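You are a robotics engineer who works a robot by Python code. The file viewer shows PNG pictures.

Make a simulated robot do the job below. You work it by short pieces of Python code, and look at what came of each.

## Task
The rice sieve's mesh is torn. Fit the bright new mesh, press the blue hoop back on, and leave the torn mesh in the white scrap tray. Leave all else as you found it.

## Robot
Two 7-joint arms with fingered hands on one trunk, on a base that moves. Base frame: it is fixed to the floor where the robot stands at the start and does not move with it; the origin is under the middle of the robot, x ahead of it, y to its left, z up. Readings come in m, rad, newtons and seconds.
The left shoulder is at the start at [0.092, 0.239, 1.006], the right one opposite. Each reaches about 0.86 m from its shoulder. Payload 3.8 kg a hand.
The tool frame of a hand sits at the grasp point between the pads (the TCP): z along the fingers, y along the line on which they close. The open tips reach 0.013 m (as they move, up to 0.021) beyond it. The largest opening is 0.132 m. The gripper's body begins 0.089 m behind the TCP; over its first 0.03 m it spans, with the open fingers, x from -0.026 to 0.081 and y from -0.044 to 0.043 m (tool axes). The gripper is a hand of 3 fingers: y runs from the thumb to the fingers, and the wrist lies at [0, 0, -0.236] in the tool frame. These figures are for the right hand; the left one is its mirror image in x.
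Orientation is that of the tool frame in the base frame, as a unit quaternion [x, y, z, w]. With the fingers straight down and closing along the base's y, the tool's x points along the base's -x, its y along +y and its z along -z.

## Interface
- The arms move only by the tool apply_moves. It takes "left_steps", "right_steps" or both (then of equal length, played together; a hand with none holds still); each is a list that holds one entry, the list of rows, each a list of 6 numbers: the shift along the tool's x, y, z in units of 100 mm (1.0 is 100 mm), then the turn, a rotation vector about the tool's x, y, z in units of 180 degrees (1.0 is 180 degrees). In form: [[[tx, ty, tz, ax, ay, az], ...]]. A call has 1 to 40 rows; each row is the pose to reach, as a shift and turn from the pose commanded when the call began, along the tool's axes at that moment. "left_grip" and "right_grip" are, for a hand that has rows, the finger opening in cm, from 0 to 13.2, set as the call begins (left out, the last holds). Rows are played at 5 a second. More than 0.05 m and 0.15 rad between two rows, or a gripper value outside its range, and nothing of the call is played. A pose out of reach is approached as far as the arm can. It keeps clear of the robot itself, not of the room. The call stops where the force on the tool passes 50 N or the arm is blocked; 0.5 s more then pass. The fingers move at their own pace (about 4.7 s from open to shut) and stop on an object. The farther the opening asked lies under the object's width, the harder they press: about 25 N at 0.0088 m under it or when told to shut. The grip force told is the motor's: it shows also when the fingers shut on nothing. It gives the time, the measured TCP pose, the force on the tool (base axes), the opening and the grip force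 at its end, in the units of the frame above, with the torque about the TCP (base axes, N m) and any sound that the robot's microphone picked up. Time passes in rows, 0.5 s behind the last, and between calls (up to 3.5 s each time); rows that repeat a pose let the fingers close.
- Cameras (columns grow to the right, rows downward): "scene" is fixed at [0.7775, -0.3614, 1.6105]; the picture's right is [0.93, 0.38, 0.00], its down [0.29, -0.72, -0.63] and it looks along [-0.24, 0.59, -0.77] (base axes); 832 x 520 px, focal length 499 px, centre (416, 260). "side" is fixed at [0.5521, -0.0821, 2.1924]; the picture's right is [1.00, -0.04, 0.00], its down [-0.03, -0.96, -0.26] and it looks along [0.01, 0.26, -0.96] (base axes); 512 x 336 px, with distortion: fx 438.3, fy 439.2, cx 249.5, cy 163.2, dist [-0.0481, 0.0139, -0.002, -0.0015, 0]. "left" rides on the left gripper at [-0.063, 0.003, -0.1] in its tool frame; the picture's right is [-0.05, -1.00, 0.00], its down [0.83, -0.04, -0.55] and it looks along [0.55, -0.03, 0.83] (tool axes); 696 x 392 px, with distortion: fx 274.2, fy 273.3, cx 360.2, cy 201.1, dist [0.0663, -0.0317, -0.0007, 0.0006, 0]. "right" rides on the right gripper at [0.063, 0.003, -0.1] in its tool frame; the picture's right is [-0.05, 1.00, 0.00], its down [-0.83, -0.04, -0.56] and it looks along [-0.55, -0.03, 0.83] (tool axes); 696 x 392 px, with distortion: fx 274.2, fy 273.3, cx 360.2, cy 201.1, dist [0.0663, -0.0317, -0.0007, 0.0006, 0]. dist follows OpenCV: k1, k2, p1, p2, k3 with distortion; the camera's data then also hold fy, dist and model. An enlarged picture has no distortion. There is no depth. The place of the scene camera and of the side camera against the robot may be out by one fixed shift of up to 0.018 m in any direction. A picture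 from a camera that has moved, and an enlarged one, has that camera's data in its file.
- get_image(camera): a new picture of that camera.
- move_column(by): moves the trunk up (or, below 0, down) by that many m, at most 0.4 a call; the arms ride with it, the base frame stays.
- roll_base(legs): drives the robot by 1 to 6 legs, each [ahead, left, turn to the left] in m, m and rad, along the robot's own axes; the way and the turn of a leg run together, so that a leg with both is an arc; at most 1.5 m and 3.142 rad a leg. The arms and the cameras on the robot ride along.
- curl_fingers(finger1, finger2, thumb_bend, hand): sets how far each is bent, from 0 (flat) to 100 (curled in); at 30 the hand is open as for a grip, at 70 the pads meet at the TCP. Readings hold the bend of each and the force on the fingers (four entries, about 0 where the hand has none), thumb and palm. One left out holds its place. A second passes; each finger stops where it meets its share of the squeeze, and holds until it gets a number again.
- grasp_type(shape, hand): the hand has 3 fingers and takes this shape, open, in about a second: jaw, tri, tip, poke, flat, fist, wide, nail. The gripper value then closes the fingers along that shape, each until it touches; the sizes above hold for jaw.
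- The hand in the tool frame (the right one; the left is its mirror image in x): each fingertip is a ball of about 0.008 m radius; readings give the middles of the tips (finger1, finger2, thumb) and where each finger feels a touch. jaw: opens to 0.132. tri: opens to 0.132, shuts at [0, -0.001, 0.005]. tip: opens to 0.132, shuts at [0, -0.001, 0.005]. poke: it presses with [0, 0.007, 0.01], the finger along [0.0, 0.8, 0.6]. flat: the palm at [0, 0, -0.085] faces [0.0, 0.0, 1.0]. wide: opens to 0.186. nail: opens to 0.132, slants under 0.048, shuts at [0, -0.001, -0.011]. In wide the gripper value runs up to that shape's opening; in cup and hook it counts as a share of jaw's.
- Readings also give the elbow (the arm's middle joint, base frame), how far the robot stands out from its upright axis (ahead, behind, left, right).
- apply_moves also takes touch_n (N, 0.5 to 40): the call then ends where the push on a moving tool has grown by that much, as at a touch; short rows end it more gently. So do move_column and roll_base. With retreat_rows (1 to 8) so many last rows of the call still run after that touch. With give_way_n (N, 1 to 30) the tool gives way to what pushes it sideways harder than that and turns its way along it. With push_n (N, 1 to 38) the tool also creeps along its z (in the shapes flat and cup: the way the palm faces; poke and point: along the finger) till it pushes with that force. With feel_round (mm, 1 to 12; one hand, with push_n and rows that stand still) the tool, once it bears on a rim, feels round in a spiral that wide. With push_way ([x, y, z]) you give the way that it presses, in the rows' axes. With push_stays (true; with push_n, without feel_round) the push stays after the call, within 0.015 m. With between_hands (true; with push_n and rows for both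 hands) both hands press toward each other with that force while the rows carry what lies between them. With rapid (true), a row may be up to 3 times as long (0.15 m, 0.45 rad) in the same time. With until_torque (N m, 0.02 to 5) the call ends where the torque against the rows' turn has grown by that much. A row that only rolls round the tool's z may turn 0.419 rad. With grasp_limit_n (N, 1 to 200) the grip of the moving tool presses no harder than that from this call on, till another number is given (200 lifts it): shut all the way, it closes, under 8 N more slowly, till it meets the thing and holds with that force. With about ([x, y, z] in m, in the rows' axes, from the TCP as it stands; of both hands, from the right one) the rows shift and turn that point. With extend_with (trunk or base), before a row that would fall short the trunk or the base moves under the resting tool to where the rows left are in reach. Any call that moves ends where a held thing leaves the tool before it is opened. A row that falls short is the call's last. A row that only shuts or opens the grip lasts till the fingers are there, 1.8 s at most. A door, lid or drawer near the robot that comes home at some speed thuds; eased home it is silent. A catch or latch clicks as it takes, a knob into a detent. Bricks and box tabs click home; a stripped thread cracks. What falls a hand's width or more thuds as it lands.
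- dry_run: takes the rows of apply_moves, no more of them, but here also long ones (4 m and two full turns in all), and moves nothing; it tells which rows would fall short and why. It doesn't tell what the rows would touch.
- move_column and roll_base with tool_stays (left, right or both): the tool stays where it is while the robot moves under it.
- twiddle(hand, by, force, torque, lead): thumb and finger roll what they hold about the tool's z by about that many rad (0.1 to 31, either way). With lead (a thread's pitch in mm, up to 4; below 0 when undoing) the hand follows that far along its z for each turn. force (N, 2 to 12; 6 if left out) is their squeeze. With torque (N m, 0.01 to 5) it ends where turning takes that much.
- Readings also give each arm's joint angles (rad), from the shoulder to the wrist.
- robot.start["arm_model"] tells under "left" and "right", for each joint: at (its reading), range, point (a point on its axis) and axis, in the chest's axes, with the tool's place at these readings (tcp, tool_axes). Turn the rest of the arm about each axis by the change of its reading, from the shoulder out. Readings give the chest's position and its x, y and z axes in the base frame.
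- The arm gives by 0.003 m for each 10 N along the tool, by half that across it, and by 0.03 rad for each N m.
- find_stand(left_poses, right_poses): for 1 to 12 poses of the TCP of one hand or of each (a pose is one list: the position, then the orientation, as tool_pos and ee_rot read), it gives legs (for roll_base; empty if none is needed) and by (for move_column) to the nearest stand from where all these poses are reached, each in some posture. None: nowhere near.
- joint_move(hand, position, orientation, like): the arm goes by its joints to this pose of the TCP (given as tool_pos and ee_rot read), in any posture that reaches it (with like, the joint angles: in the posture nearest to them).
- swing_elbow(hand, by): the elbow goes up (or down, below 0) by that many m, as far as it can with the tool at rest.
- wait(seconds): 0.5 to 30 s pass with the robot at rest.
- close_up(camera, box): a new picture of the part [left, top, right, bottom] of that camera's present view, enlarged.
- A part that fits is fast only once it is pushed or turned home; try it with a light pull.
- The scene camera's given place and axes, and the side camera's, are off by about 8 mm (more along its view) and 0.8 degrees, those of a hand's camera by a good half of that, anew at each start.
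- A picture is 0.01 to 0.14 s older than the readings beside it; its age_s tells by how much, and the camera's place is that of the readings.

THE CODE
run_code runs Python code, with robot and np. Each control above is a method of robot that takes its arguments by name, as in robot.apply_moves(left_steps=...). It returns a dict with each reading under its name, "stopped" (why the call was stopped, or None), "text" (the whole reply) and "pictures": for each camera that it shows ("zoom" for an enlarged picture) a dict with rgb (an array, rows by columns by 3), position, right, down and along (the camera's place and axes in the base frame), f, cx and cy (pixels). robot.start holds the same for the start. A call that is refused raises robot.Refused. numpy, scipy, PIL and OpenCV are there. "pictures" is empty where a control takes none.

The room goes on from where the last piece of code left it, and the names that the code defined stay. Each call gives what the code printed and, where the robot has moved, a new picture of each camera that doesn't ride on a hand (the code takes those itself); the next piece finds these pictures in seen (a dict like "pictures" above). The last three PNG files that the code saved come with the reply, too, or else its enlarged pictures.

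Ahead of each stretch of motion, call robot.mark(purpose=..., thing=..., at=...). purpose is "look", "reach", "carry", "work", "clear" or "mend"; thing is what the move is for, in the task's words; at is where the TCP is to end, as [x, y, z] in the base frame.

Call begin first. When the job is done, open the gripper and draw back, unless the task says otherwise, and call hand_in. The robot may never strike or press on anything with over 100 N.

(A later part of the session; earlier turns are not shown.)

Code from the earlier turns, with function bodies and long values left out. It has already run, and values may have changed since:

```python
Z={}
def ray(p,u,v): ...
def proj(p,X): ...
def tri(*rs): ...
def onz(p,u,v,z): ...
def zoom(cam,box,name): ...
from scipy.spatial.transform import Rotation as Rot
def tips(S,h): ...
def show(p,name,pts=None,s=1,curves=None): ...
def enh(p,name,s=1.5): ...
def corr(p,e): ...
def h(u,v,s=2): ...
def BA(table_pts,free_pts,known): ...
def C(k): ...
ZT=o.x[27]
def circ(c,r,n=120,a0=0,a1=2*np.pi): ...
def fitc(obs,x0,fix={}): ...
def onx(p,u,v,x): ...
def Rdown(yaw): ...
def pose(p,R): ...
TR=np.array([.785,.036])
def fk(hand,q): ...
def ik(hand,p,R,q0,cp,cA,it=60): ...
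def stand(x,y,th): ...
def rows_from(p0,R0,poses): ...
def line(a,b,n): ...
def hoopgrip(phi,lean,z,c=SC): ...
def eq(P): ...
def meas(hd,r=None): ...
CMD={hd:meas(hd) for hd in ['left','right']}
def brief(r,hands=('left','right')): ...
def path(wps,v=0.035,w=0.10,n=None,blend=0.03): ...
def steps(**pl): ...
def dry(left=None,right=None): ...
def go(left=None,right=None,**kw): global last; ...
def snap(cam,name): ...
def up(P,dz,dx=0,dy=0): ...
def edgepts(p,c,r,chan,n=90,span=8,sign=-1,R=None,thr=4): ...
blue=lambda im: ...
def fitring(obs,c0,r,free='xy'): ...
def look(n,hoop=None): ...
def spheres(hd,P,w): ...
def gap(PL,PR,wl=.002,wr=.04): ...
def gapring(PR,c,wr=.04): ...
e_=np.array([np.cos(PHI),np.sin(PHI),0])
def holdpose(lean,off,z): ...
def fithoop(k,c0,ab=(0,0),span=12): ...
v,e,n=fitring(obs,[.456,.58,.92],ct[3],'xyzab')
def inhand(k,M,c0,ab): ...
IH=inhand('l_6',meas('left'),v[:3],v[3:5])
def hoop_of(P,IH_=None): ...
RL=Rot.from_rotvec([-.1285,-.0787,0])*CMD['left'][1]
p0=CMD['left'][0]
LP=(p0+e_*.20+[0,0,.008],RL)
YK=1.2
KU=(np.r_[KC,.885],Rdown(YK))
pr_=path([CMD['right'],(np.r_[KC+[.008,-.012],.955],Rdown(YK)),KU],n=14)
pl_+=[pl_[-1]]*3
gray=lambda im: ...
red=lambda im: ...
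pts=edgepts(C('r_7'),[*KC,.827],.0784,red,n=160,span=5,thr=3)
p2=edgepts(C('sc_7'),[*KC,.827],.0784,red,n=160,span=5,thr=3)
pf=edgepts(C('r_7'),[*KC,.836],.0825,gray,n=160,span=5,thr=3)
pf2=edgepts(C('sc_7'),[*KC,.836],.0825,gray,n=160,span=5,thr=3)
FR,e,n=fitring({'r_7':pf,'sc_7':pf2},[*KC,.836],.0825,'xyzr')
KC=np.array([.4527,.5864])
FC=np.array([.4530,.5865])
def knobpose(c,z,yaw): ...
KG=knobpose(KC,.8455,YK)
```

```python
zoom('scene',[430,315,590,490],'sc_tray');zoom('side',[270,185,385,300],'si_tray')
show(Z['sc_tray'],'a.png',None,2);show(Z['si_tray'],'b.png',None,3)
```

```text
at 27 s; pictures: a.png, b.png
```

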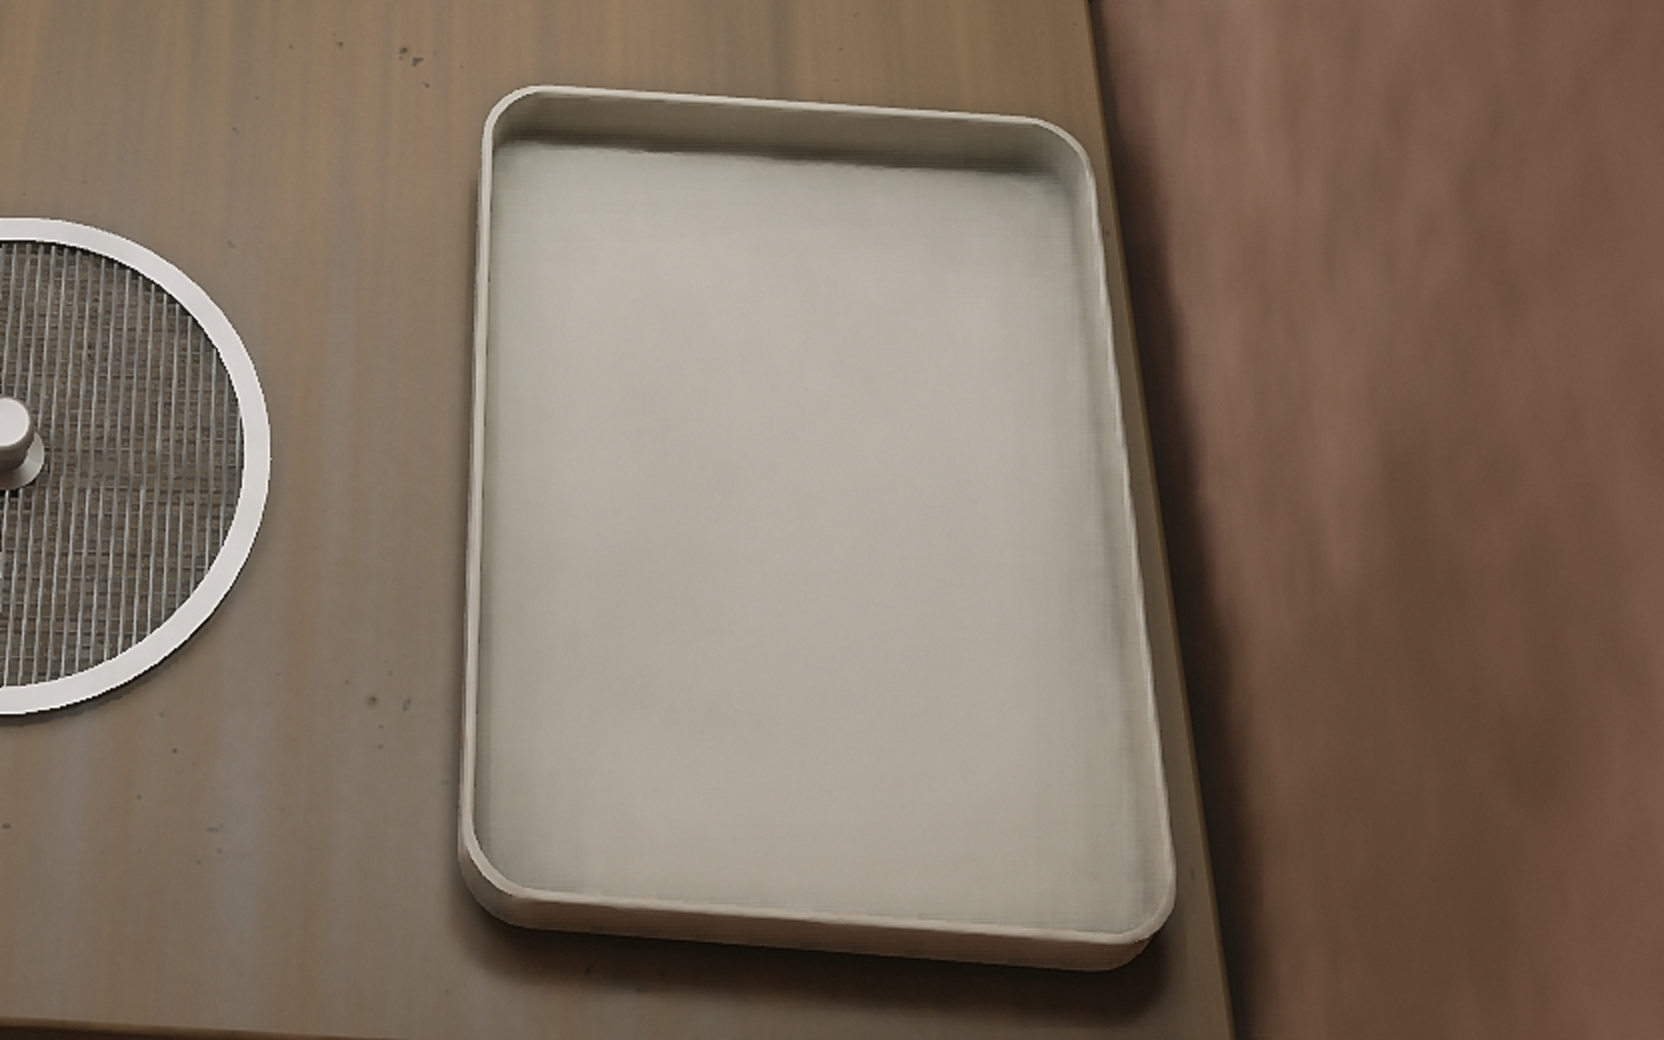

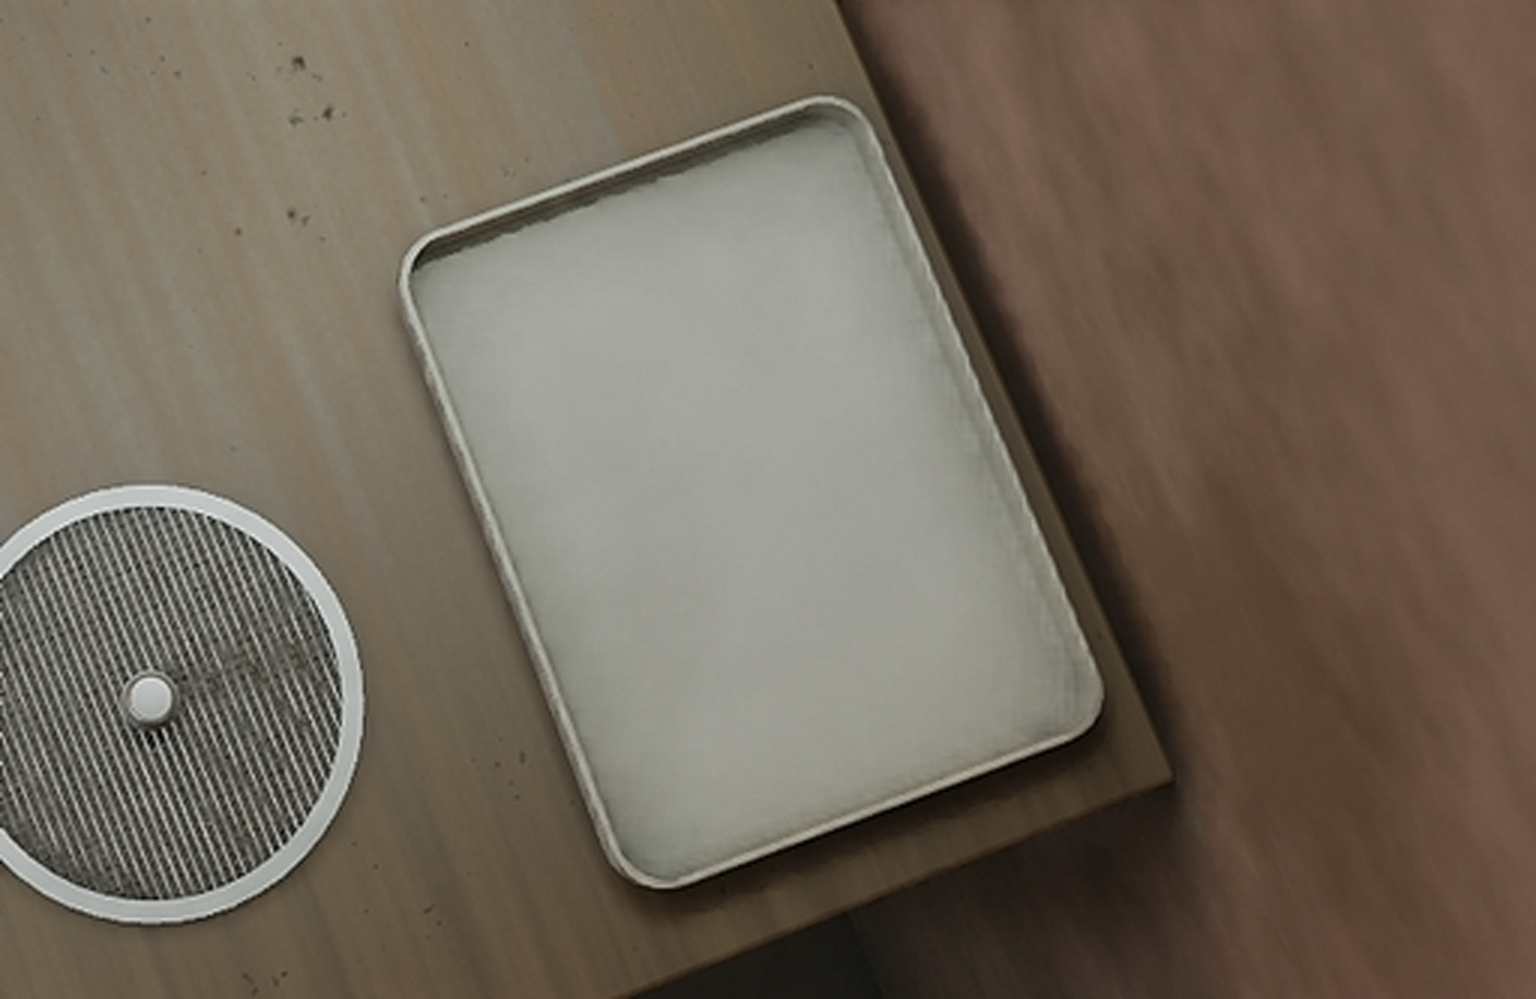

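```python
U_=np.array([.948,.318]);V_=np.array([-.318,.948])
ed={}
for k,s,pts in [('sc_tray',2,{'n':[(491,170),(474,820)],'f':[(1090,200),(1168,860)],'l':[(560,95),(1020,124)],'r':[(540,890),(1100,934)]}),('si_tray',3,{'n':[(418,310),(618,840)],'f':[(878,160),(1090,670)],'l':[(450,232),(800,110)],'r':[(690,876),(1060,736)]})]:
    for nme,pp in pts.items():
        X=np.array([onz(C(k),*h(*uv,s),ZT+.025)[:2] for uv in pp]);val=X@(U_ if nme in 'nf' else V_);ed.setdefault(nme,[]).extend(val)
print({k:np.round(v,4) for k,v in ed.items()})
TC=U_*np.mean(ed['n']+ed['f'])+V_*(np.mean(ed['l']+ed['r'])+.012);print(TC)
KG_M=meas('right');CMD['right']=(KG_M[0],CMD['right'][1])
YT=.6
TP=knobpose(TC,ZT+.004+.0225,YT)
pr_=path([CMD['right'],up(CMD['right'],.055),(np.r_[TP[0][:2],.885],TP[1]),up(TP,.035)],v=.04,blend=.025);print(len(pr_));dry(right=pr_+[up(TP,-.005)])
print([p[0].round(3) for p in pr_[:6]])
assert np.linalg.norm(TC-TR)<.03
robot.mark(purpose='carry',thing='torn mesh',at=[float(a) for a in TP[0]])
r=go(right=pr_)
snap('right','r_9');snap('left','l_9');zoom('scene',[430,315,590,490],'sc_9')
show(C('r_9'),'a.png',None,2,[circ([*TC,ZT+.004],.0784,60)]);show(C('sc_9'),'b.png',None,1,[circ([*TC,ZT+.004],.0784,60)]);show(C('l_9'),'c.png',None,1)
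```

```text
{'n': array([0.664 , 0.6615, 0.665 , 0.662 ]), 'f': array([0.8488, 0.8464, 0.8477, 0.8451]), 'l': array([-0.0899, -0.0917, -0.0906, -0.0937]), 'r': array([-0.3338, -0.3363, -0.3357, -0.3373])}
[0.7799 0.049 ]
21
every row is in reach
right fingertips at the last pose, as now bent (base frame): [[0.766, 0.048, 0.8], [0.785, 0.062, 0.8], [0.79, 0.034, 0.802]]
[array([0.454, 0.586, 0.857]), array([0.454, 0.586, 0.881]), array([0.465, 0.568, 0.898]), array([0.485, 0.535, 0.898]), array([0.504, 0.503, 0.897]), array([0.524, 0.47 , 0.896])]
t 31.6 stopped: None chest [0.0658, 0.2992, 1.0165]
right pos [0.7811 0.0473 0.8435] err [ 0.0001 -0.     -0.0006] roterr [ 0.001 -0.002 -0.003] F [0.4, -0.5, -0.3] T [-0.01, 0.01, -0.01] w 0.0112 gf 10.4 [3.7, 4.5, 0.0, 0.0, 7.2, 0.0]
    tips [[0.0116, 0.0117, 0.0054], [-0.0124, 0.0127, 0.0053], [-0.0005, -0.0133, 0.0031]] q [1.908, 1.408, -1.26, 0.901, 1.676, -1.635, -1.799] elbow [0.4934, -0.0352, 1.0592]
   > left_touch: [[-0.0103, 0.001, 0.0062], [0.009, 0.0019, 0.0086], [0.0001, -0.0033, 0.0014]]
   > right_touch: [[0.0064, 0.0075, 0.0045], [-0.0069, 0.0085, 0.0042], [-0.0015, -0.0073, 0.0042]]
   > right joints allow a turn about the tool's z of: [4.712, -1.047]
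at 32 s; pictures: scene, side, a.png, b.png, c.png
```

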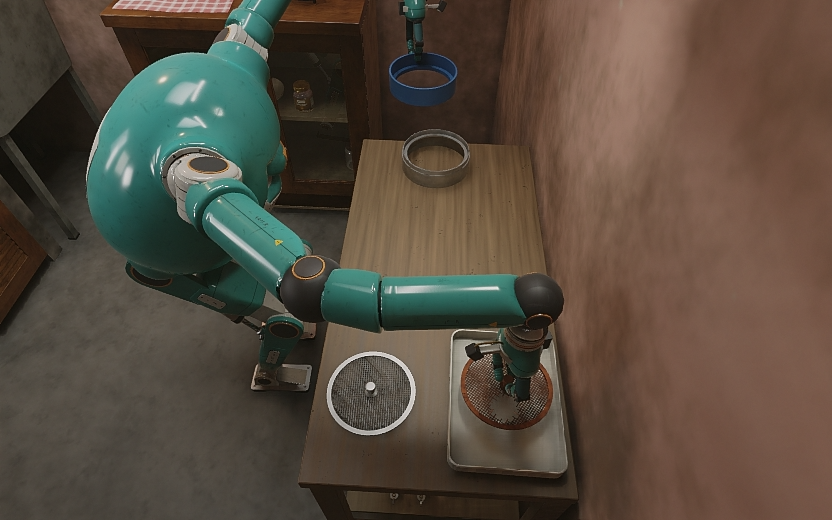

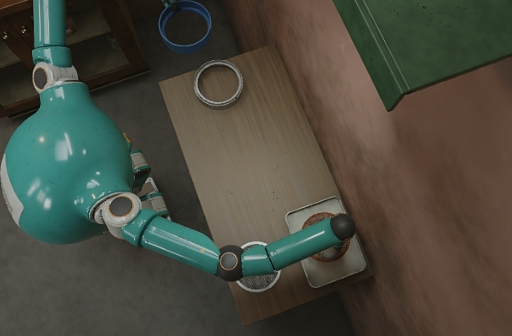

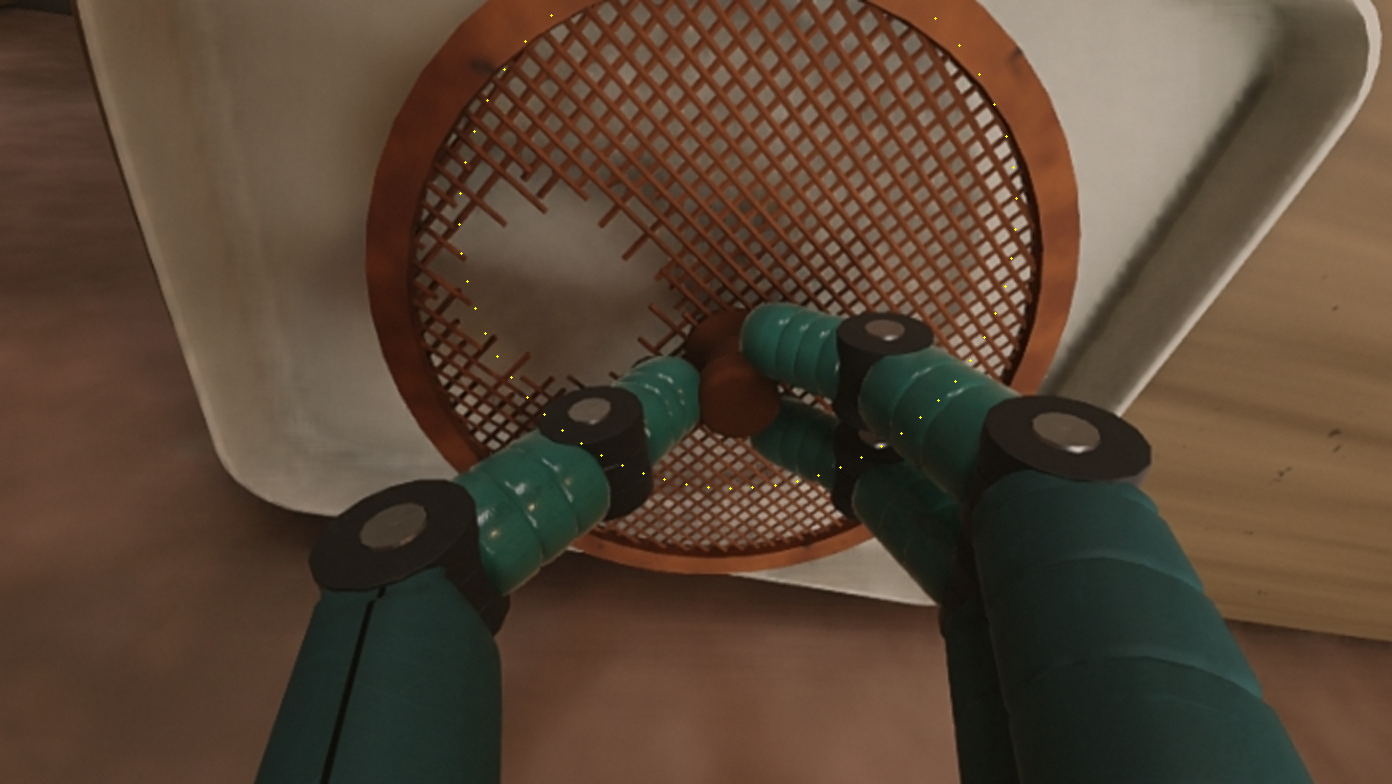

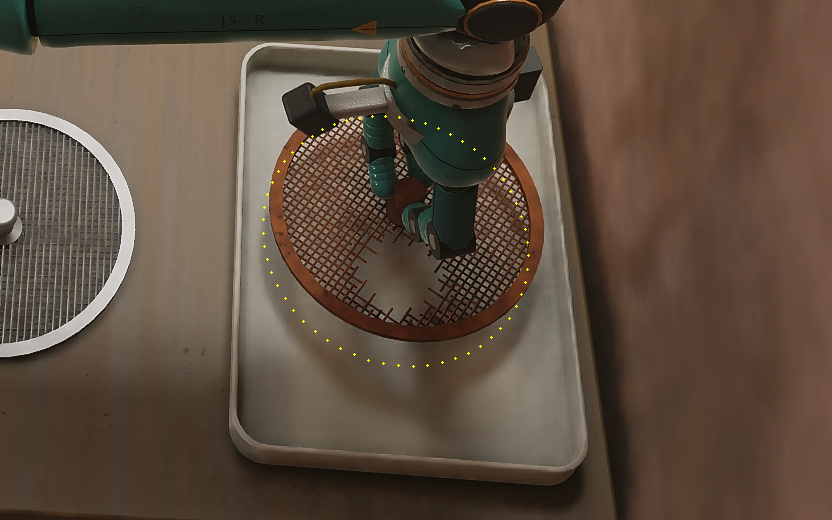

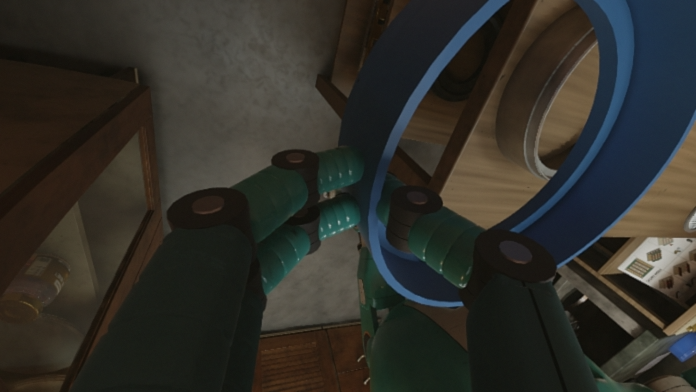

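```python
def fitmesh(k,c0,chan,ab=(0,0),spans=(10,4,3),thr=3):
    v=np.r_[c0,ab,.0784]
    for sp in spans:
        pts=edgepts(C(k),v[:3],.0784,chan,n=200,span=sp,R=Rot.from_rotvec([v[3],v[4],0]),thr=thr)
        v,e,n=fitring({k:pts},v[:3],.0784,'xyzab')
    return v,e,n
print(fitmesh('r_8',[*KC,.8275],red),KG_M[0]);print(fitmesh('r_9',[*TC,.827],red),meas('right')[0])
r=go(right=[up(TP,d) for d in (.03,.025,.02,.015,.01,.006,.003,.0,-.002,-.004,-.006,-.008)],touch_n=3)
```

```text
(array([ 0.4517,  0.5869,  0.8274, -0.0096, -0.0071,  0.0784]), 0.01, 123) [0.4535 0.5864 0.8439]
(array([ 0.7811,  0.0477,  0.8261, -0.0553, -0.0275,  0.0784]), 0.07, 116) [0.7811 0.0473 0.8435]
t 34.3 stopped: stopped in row 11 (right hand): the force on the tool changed by as much as was asked; the commanded pose now lies on the row's line, as far along as the tool got chest [0.0656, 0.2991, 1.0165]
right pos [0.7807 0.0448 0.8069] err [-0.0003 -0.0025  0.0058] roterr [ 0.001 -0.002 -0.003] F [0.0, 0.0, 0.5] T [0.02, 0.0, 0.01] w 0.0113 gf 10.2 [4.5, 5.5, 0.0, 0.1, 8.0, 0.0]
    tips [[0.0116, 0.0117, 0.0054], [-0.0124, 0.0127, 0.0053], [-0.0005, -0.0133, 0.0031]] q [1.824, 1.407, -1.248, 0.929, 1.686, -1.564, -1.789] elbow [0.4932, -0.0412, 1.0405]
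   > left_touch: [[-0.0103, 0.0013, 0.0059], [0.0101, 0.0013, 0.0081], [-0.0017, -0.0031, 0.0005]]
   > right_touch: [[0.0069, 0.0072, 0.0053], [-0.0069, 0.0078, 0.0043], [-0.0008, -0.0079, 0.0029]]
   > right joints allow a turn about the tool's z of: [4.712, -1.222]
   > stopped in row 11 (right hand): the force on the tool changed by as much as was asked; the commanded pose now lies on the row's line, as far along as the tool got
at 34 s; pictures: scene, side
```

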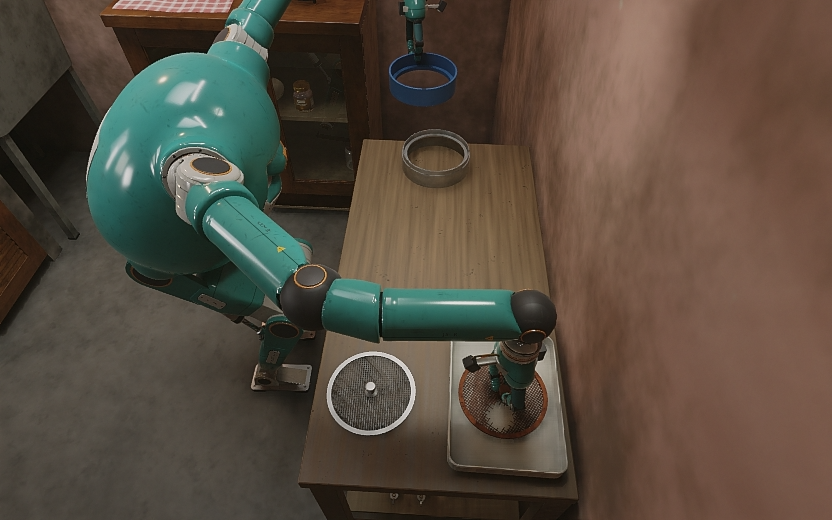

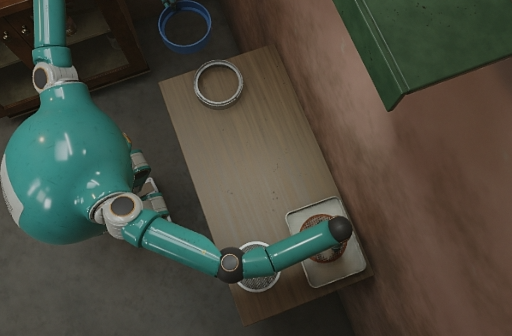

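```python
CMD['right']=(meas('right')[0],CMD['right'][1])
c0=CMD['right']
robot.mark(purpose='clear',thing='torn mesh',at=[float(a) for a in up(c0,.05)[0]])
r=go(right=[c0],right_grip=3.2)
def knobpose2(c,z,yaw,ln=.055):
    R=Rot.from_rotvec(ln*np.array([np.cos(yaw),np.sin(yaw),0]))*Rdown(yaw);return np.r_[c,z]-R.apply([0,.002,0]),R
NM=np.array([.5627,-.034]);YN=.6
NG=knobpose2(NM,.8055,YN)
robot.mark(purpose='reach',thing='new mesh',at=[float(a) for a in NG[0]])
r=go(right=path([c0,up(c0,.055),up(NG,.055),up(NG,.035)],v=.035,blend=.02))
snap('right','r_10');zoom('scene',[430,315,590,490],'sc_10');zoom('scene',[380,100,500,200],'sc_10f')
print(fitmesh('r_10',[*NM,.7885],gray))
show(C('r_10'),'a.png',[[*NM,.8075]],2,[circ([*NM,.7885],.0784,60)]);show(C('sc_10'),'b.png');show(C('sc_10f'),'c.png')
```

```text
t 35.9 stopped: None chest [0.0657, 0.2992, 1.0165]
right pos [0.7806 0.045  0.8071] err [-0.0001  0.0002  0.0002] roterr [ 0.001 -0.002 -0.003] F [0.5, -0.3, 0.2] T [0.01, 0.03, 0.02] w 0.0327 gf 0.1 [0.0, 0.0, 0.0, 0.0, 0.1, 0.0]
    tips [[0.0117, 0.0225, 0.005], [-0.0124, 0.0226, 0.0051], [0.0008, -0.0249, 0.0042]] q [1.826, 1.407, -1.248, 0.929, 1.684, -1.564, -1.787] elbow [0.4932, -0.0412, 1.0405]
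   > left_mean force: [0.13, 0.3, -1.93]
   > left_touch: [[-0.0104, 0.0013, 0.0064], [0.0103, 0.0026, 0.0083], [-0.0002, -0.003, 0.0006]]
   > right_mean force: [0.11, 0.34, 0.44]
   > right joints allow a turn about the tool's z of: [4.712, -1.222]
t 38.6 stopped: None chest [0.0657, 0.2992, 1.0163]
right pos [ 0.5647 -0.0353  0.8423] err [0.0009 0.0003 0.0019] roterr [ 0.001  0.002 -0.005] F [-0.5, -0.1, 0.1] T [-0.02, 0.02, 0.01] w 0.0327 gf 0.2 [0.1, 0.1, 0.0, 0.0, 0.1, 0.1]
    tips [[0.0117, 0.0225, 0.005], [-0.0124, 0.0226, 0.0051], [0.0008, -0.0249, 0.0042]] q [1.712, 2.196, -1.33, 1.92, 1.957, -1.37, -1.613] elbow [0.3116, -0.1799, 1.13]
   > left_touch: [[-0.0113, 0.0017, 0.0053], [0.0103, 0.0018, 0.0069], [-0.0009, -0.0032, 0.0012]]
   > right joints allow a turn about the tool's z of: [4.712, -1.396]
(array([ 0.5619, -0.0349,  0.7876, -0.0096,  0.0011,  0.0784]), 0.01, 126)
at 39 s; pictures: scene, side, a.png, b.png, c.png
```

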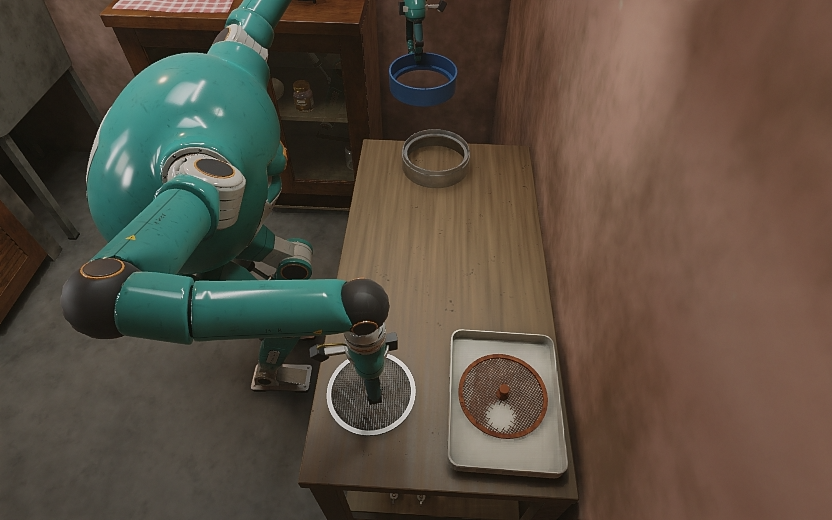

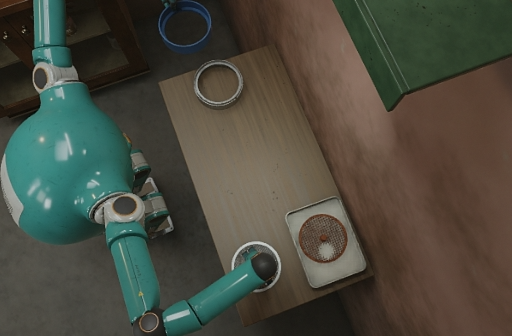

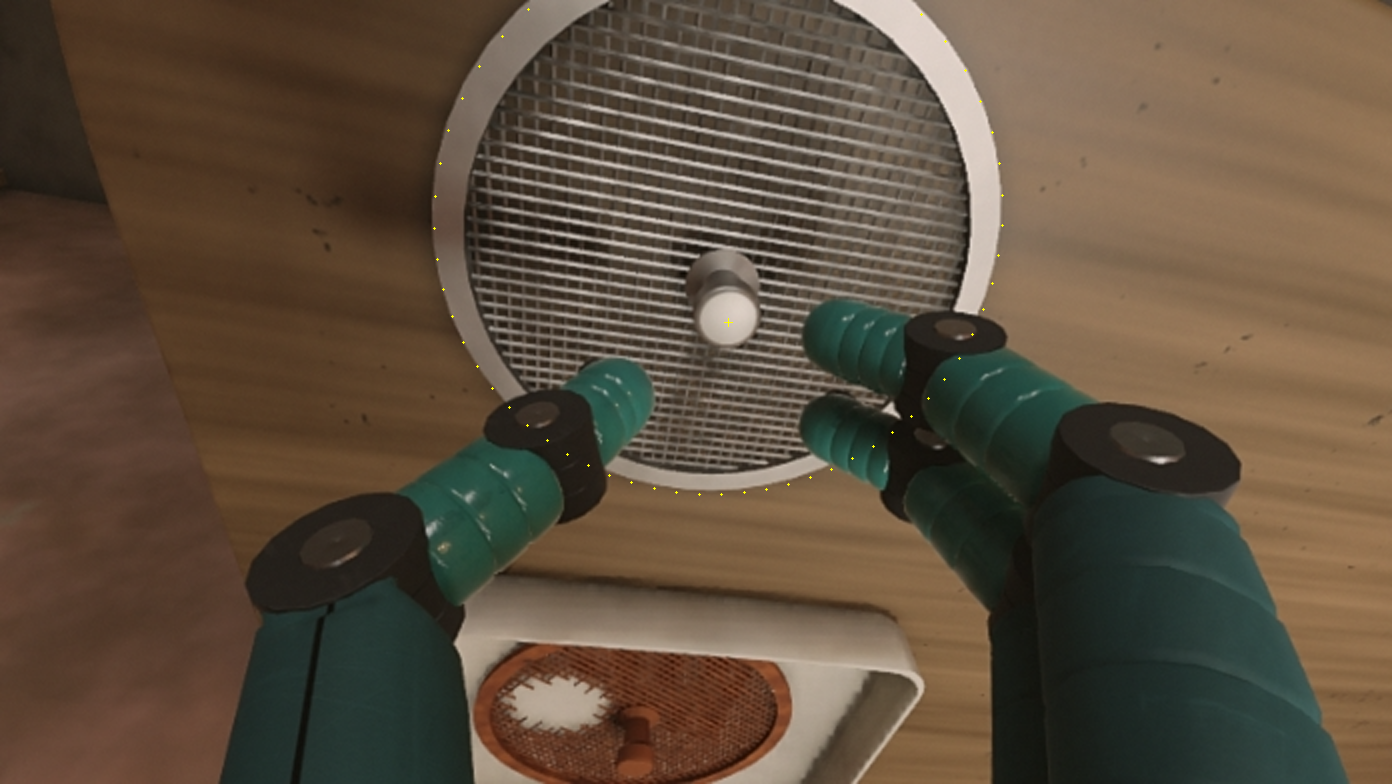

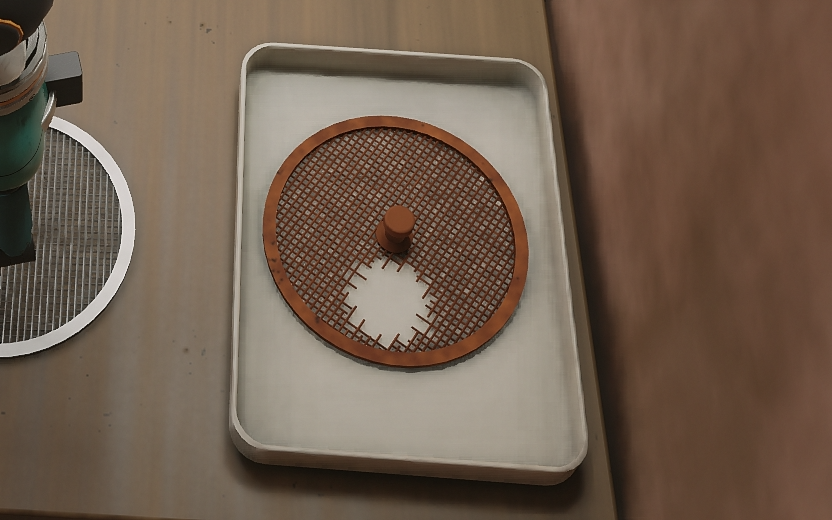

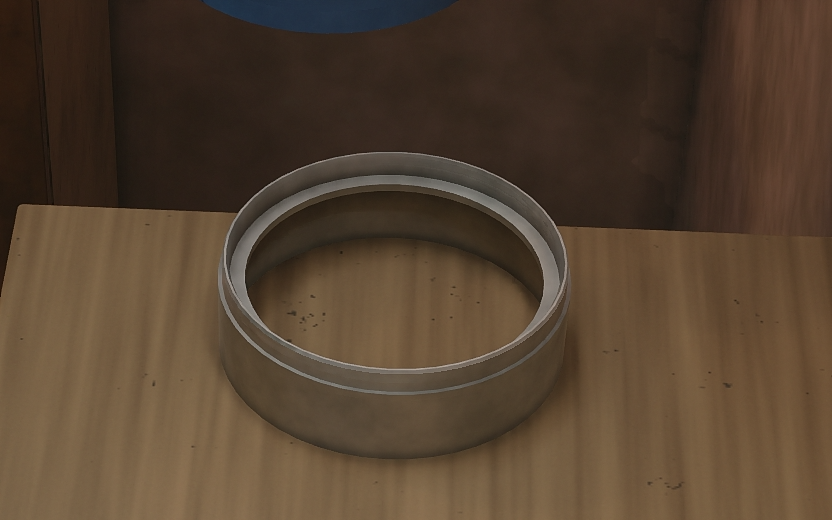

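```python
NM=np.array([.5617,-.0348])
NG=knobpose2(NM,.8052,YN)
CMD['right']=(meas('right')[0],CMD['right'][1])
r=go(right=path([CMD['right'],NG],n=4))
r=go(right=[NG]*2,right_grip=0,grasp_limit_n=10)
ff=r['right_finger forces']
if 0.008<r['right_gripper_width']<0.015 and min(ff[0],ff[1],ff[4])>2:
    CMD['right']=(meas('right')[0],CMD['right'][1]);c0=CMD['right']
    FP=knobpose2(FC,.8445,YK)
    robot.mark(purpose='carry',thing='new mesh',at=[float(a) for a in FP[0]])
    r=go(right=path([c0,up(c0,.05,-.004,.015),up(FP,.05,.02,-.14),up(FP,.045),up(FP,.022)],v=.04,blend=.025))
look(11)
```

```text
t 39.9 stopped: None chest [0.0657, 0.2992, 1.0163]
right pos [ 0.5629 -0.0356  0.8036] err [ 0.0001  0.0008 -0.0015] roterr [ 0.001  0.002 -0.005] F [-0.7, 0.8, 0.6] T [0.04, -0.03, -0.02] w 0.0327 gf 0.1 [0.1, 0.0, 0.0, 0.1, 0.0, 0.0]
    tips [[0.0117, 0.0225, 0.005], [-0.0124, 0.0226, 0.0051], [0.0008, -0.0249, 0.0042]] q [1.663, 2.178, -1.4, 1.946, 1.927, -1.248, -1.613] elbow [0.3164, -0.1782, 1.1294]
   > left_touch: [[-0.012, 0.0012, 0.0061], [0.0093, 0.0025, 0.0067], [-0.0003, -0.0026, 0.0014]]
   > right joints allow a turn about the tool's z of: [4.712, -1.396]
t 42.0 stopped: None chest [0.0658, 0.2991, 1.0163]
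right pos [ 0.5628 -0.0358  0.8035] err [-0.      0.0006 -0.0016] roterr [ 0.001  0.002 -0.005] F [-0.6, 0.9, -0.8] T [0.04, 0.03, -0.05] w 0.0094 gf 6.8 [3.2, 3.6, 0.0, 0.0, 5.7, 0.1]
    tips [[0.0127, 0.009, 0.005], [-0.0121, 0.011, 0.0051], [0.0002, -0.0139, 0.0043]] q [1.663, 2.18, -1.4, 1.946, 1.927, -1.248, -1.614] elbow [0.3164, -0.1782, 1.1294]
   > left_mean force: [0.2, -0.21, -1.86]
   > left_touch: [[-0.0106, 0.0007, 0.0059], [0.0103, 0.002, 0.0068], [-0.0006, -0.0029, 0.0008]]
   > right_mean force: [-0.14, 0.15, 0.1]
   > right_touch: [[0.0059, 0.0062, 0.0055], [-0.0074, 0.0081, 0.0054], [-0.0008, -0.0067, 0.0039]]
   > right joints allow a turn about the tool's z of: [4.712, -1.396]
t 46.6 stopped: None chest [0.0642, 0.2991, 1.0171]
right pos [0.4552 0.5878 0.8696] err [0.0003 0.002  0.0032] roterr [ 0.007  0.001 -0.004] F [-0.5, 1.0, -1.3] T [-0.03, 0.03, 0.0] w 0.0087 gf 9.6 [4.2, 6.6, 0.0, 0.0, 8.1, 0.0]
    tips [[0.0127, 0.009, 0.005], [-0.0121, 0.011, 0.0051], [0.0002, -0.0139, 0.0043]] q [2.236, 0.412, -1.239, 1.169, 1.696, -1.665, -1.084] elbow [0.4703, 0.2845, 1.0653]
   > left_touch: [[-0.0113, 0.0005, 0.0062], [0.0102, 0.0012, 0.0086], [-0.0013, -0.0031, 0.0012]]
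   > right_touch: [[0.0051, 0.0063, 0.0049], [-0.0075, 0.0076, 0.0055], [-0.0012, -0.0076, 0.0037]]
   > right joints allow a turn about the tool's z of: [4.189, -1.92]
at 47 s; pictures: scene, side, a.png, b.png, c.png
```

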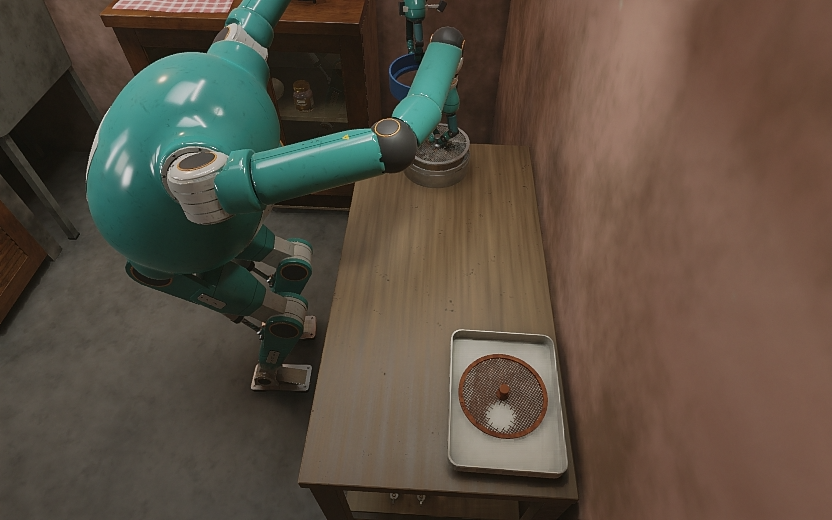

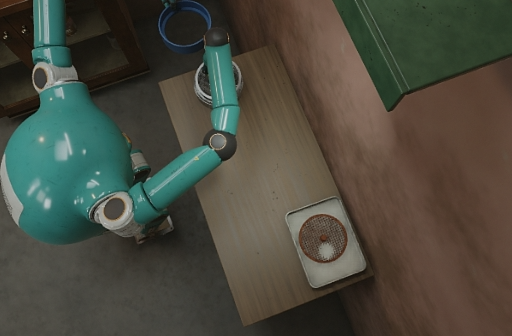

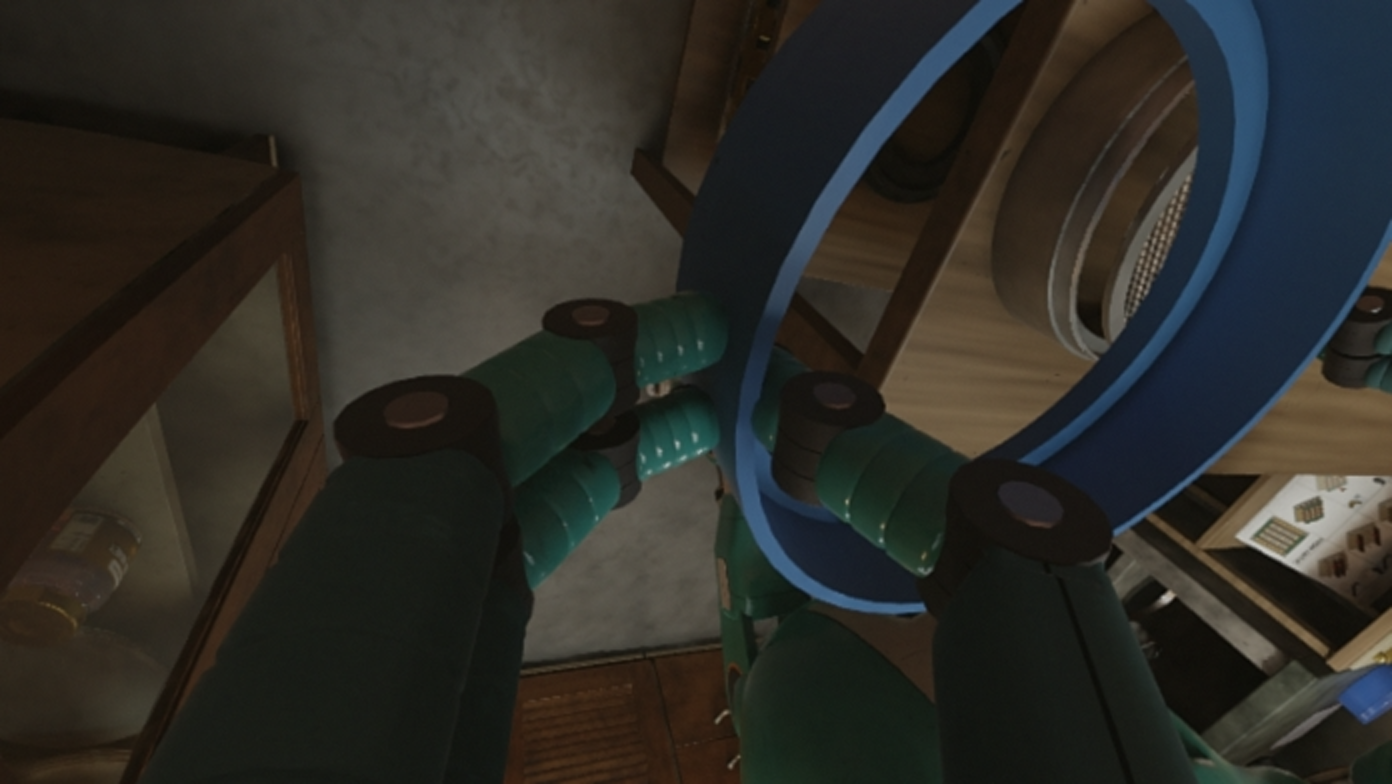

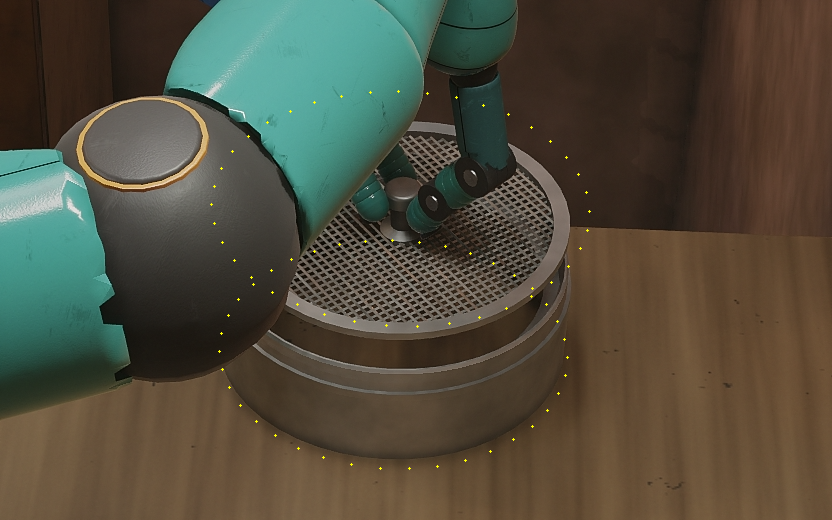

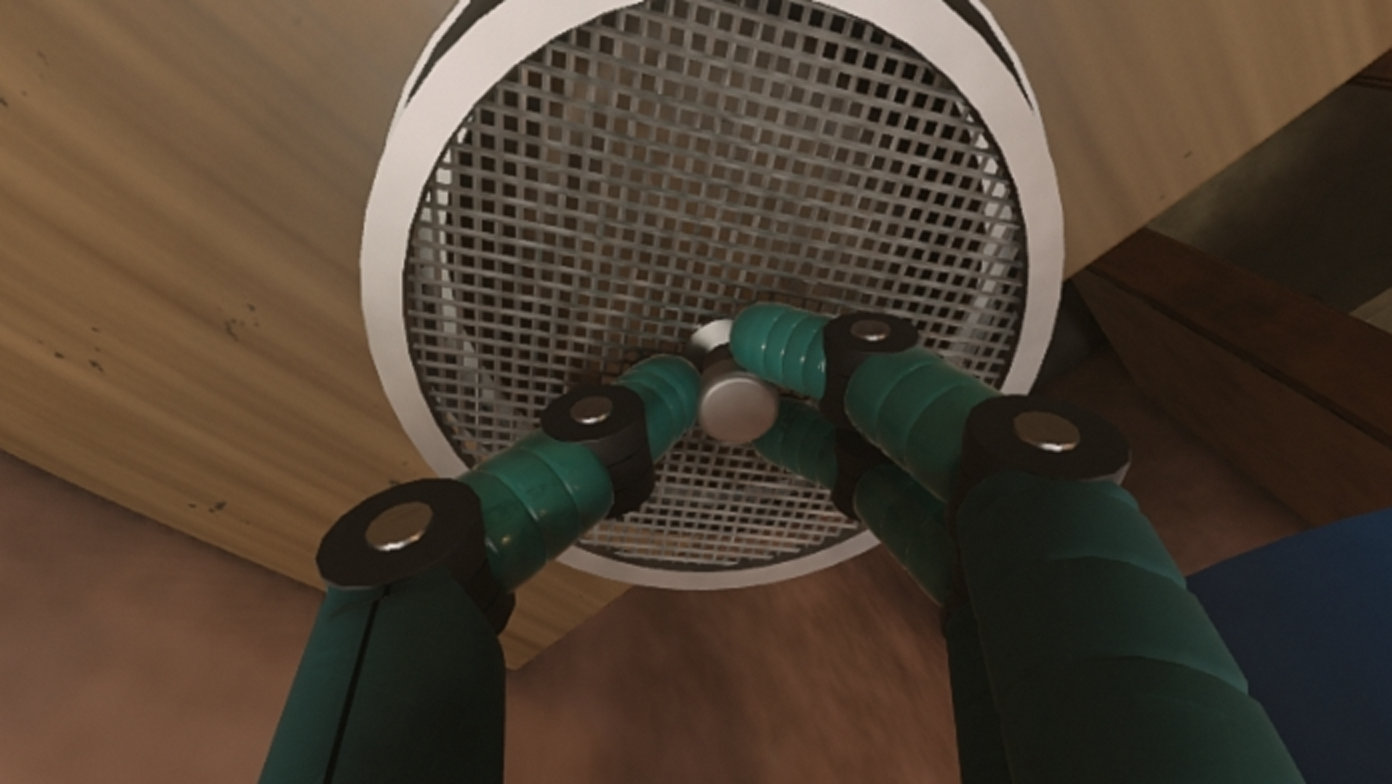

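```python
nred=lambda im:-(im[...,0]-im[...,2])/(im.mean(2)+10)*100+im.mean(2)*.3
obs={'r_11':[h(360.5,270),h(1064,250),h(700,590),h(400,415),h(1040,380),h(405,108),h(1033,112),h(503,0),h(941,0)]}
v,e,n=fitring(obs,[*FC,.853],.0784,'xyzab');print(v,e)
vm,e,n=fitmesh('r_11',v[:3],gray,v[3:5],spans=(4,3));print(vm,e,n)
# reference: specks on the table seen in r_7, r_8 and now
for k,pp in [('r_7',[(273,463),(172,330),(293,302)]),('r_8',[(208,529),(79,385),(216,354)]),('r_11',[(220,505),(98,366),(231,328)])]:
    print(k,[onz(C(k),*h(*uv),ZT)[:2] for uv in pp])
print(fitring({'r_11':[h(458,0),h(420,58),h(980,0),h(1020,62)]},FR[:3],FR[5],'xy'))
print('knob',tri(ray(C('r_11'),*h(738,410)),ray(C('sc_11'),402,189)))
show(C('r_11'),'a.png',None,2,[circ(FR[:3],FR[5],90)])
Rm=Rot.from_rotvec([vm[3],vm[4],0]);show(C('sc_11'),'b.png',None,2,[vm[:3]+Rm.apply(circ([0,0,0],.0784,60))])
```

```text
[ 0.455   0.5895  0.8529  0.0436 -0.0179  0.0784] 0.07
[ 0.4541  0.5898  0.8527  0.0252 -0.0497  0.0784] 0.06 127
r_7 [array([0.6841, 0.5959]), array([0.6645, 0.5304]), array([0.6123, 0.5406])]
r_8 [array([0.6831, 0.5958]), array([0.6635, 0.5304]), array([0.6117, 0.5408])]
r_11 [array([0.6843, 0.5962]), array([0.6648, 0.5313]), array([0.613 , 0.5401])]
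(array([0.4523, 0.5864, 0.8336, 0.    , 0.    , 0.0825]), 0.08, 4)
knob (array([0.4534, 0.5913, 0.8692]), [0.0007, 0.0007])
at 47 s; pictures: a.png, b.png
```

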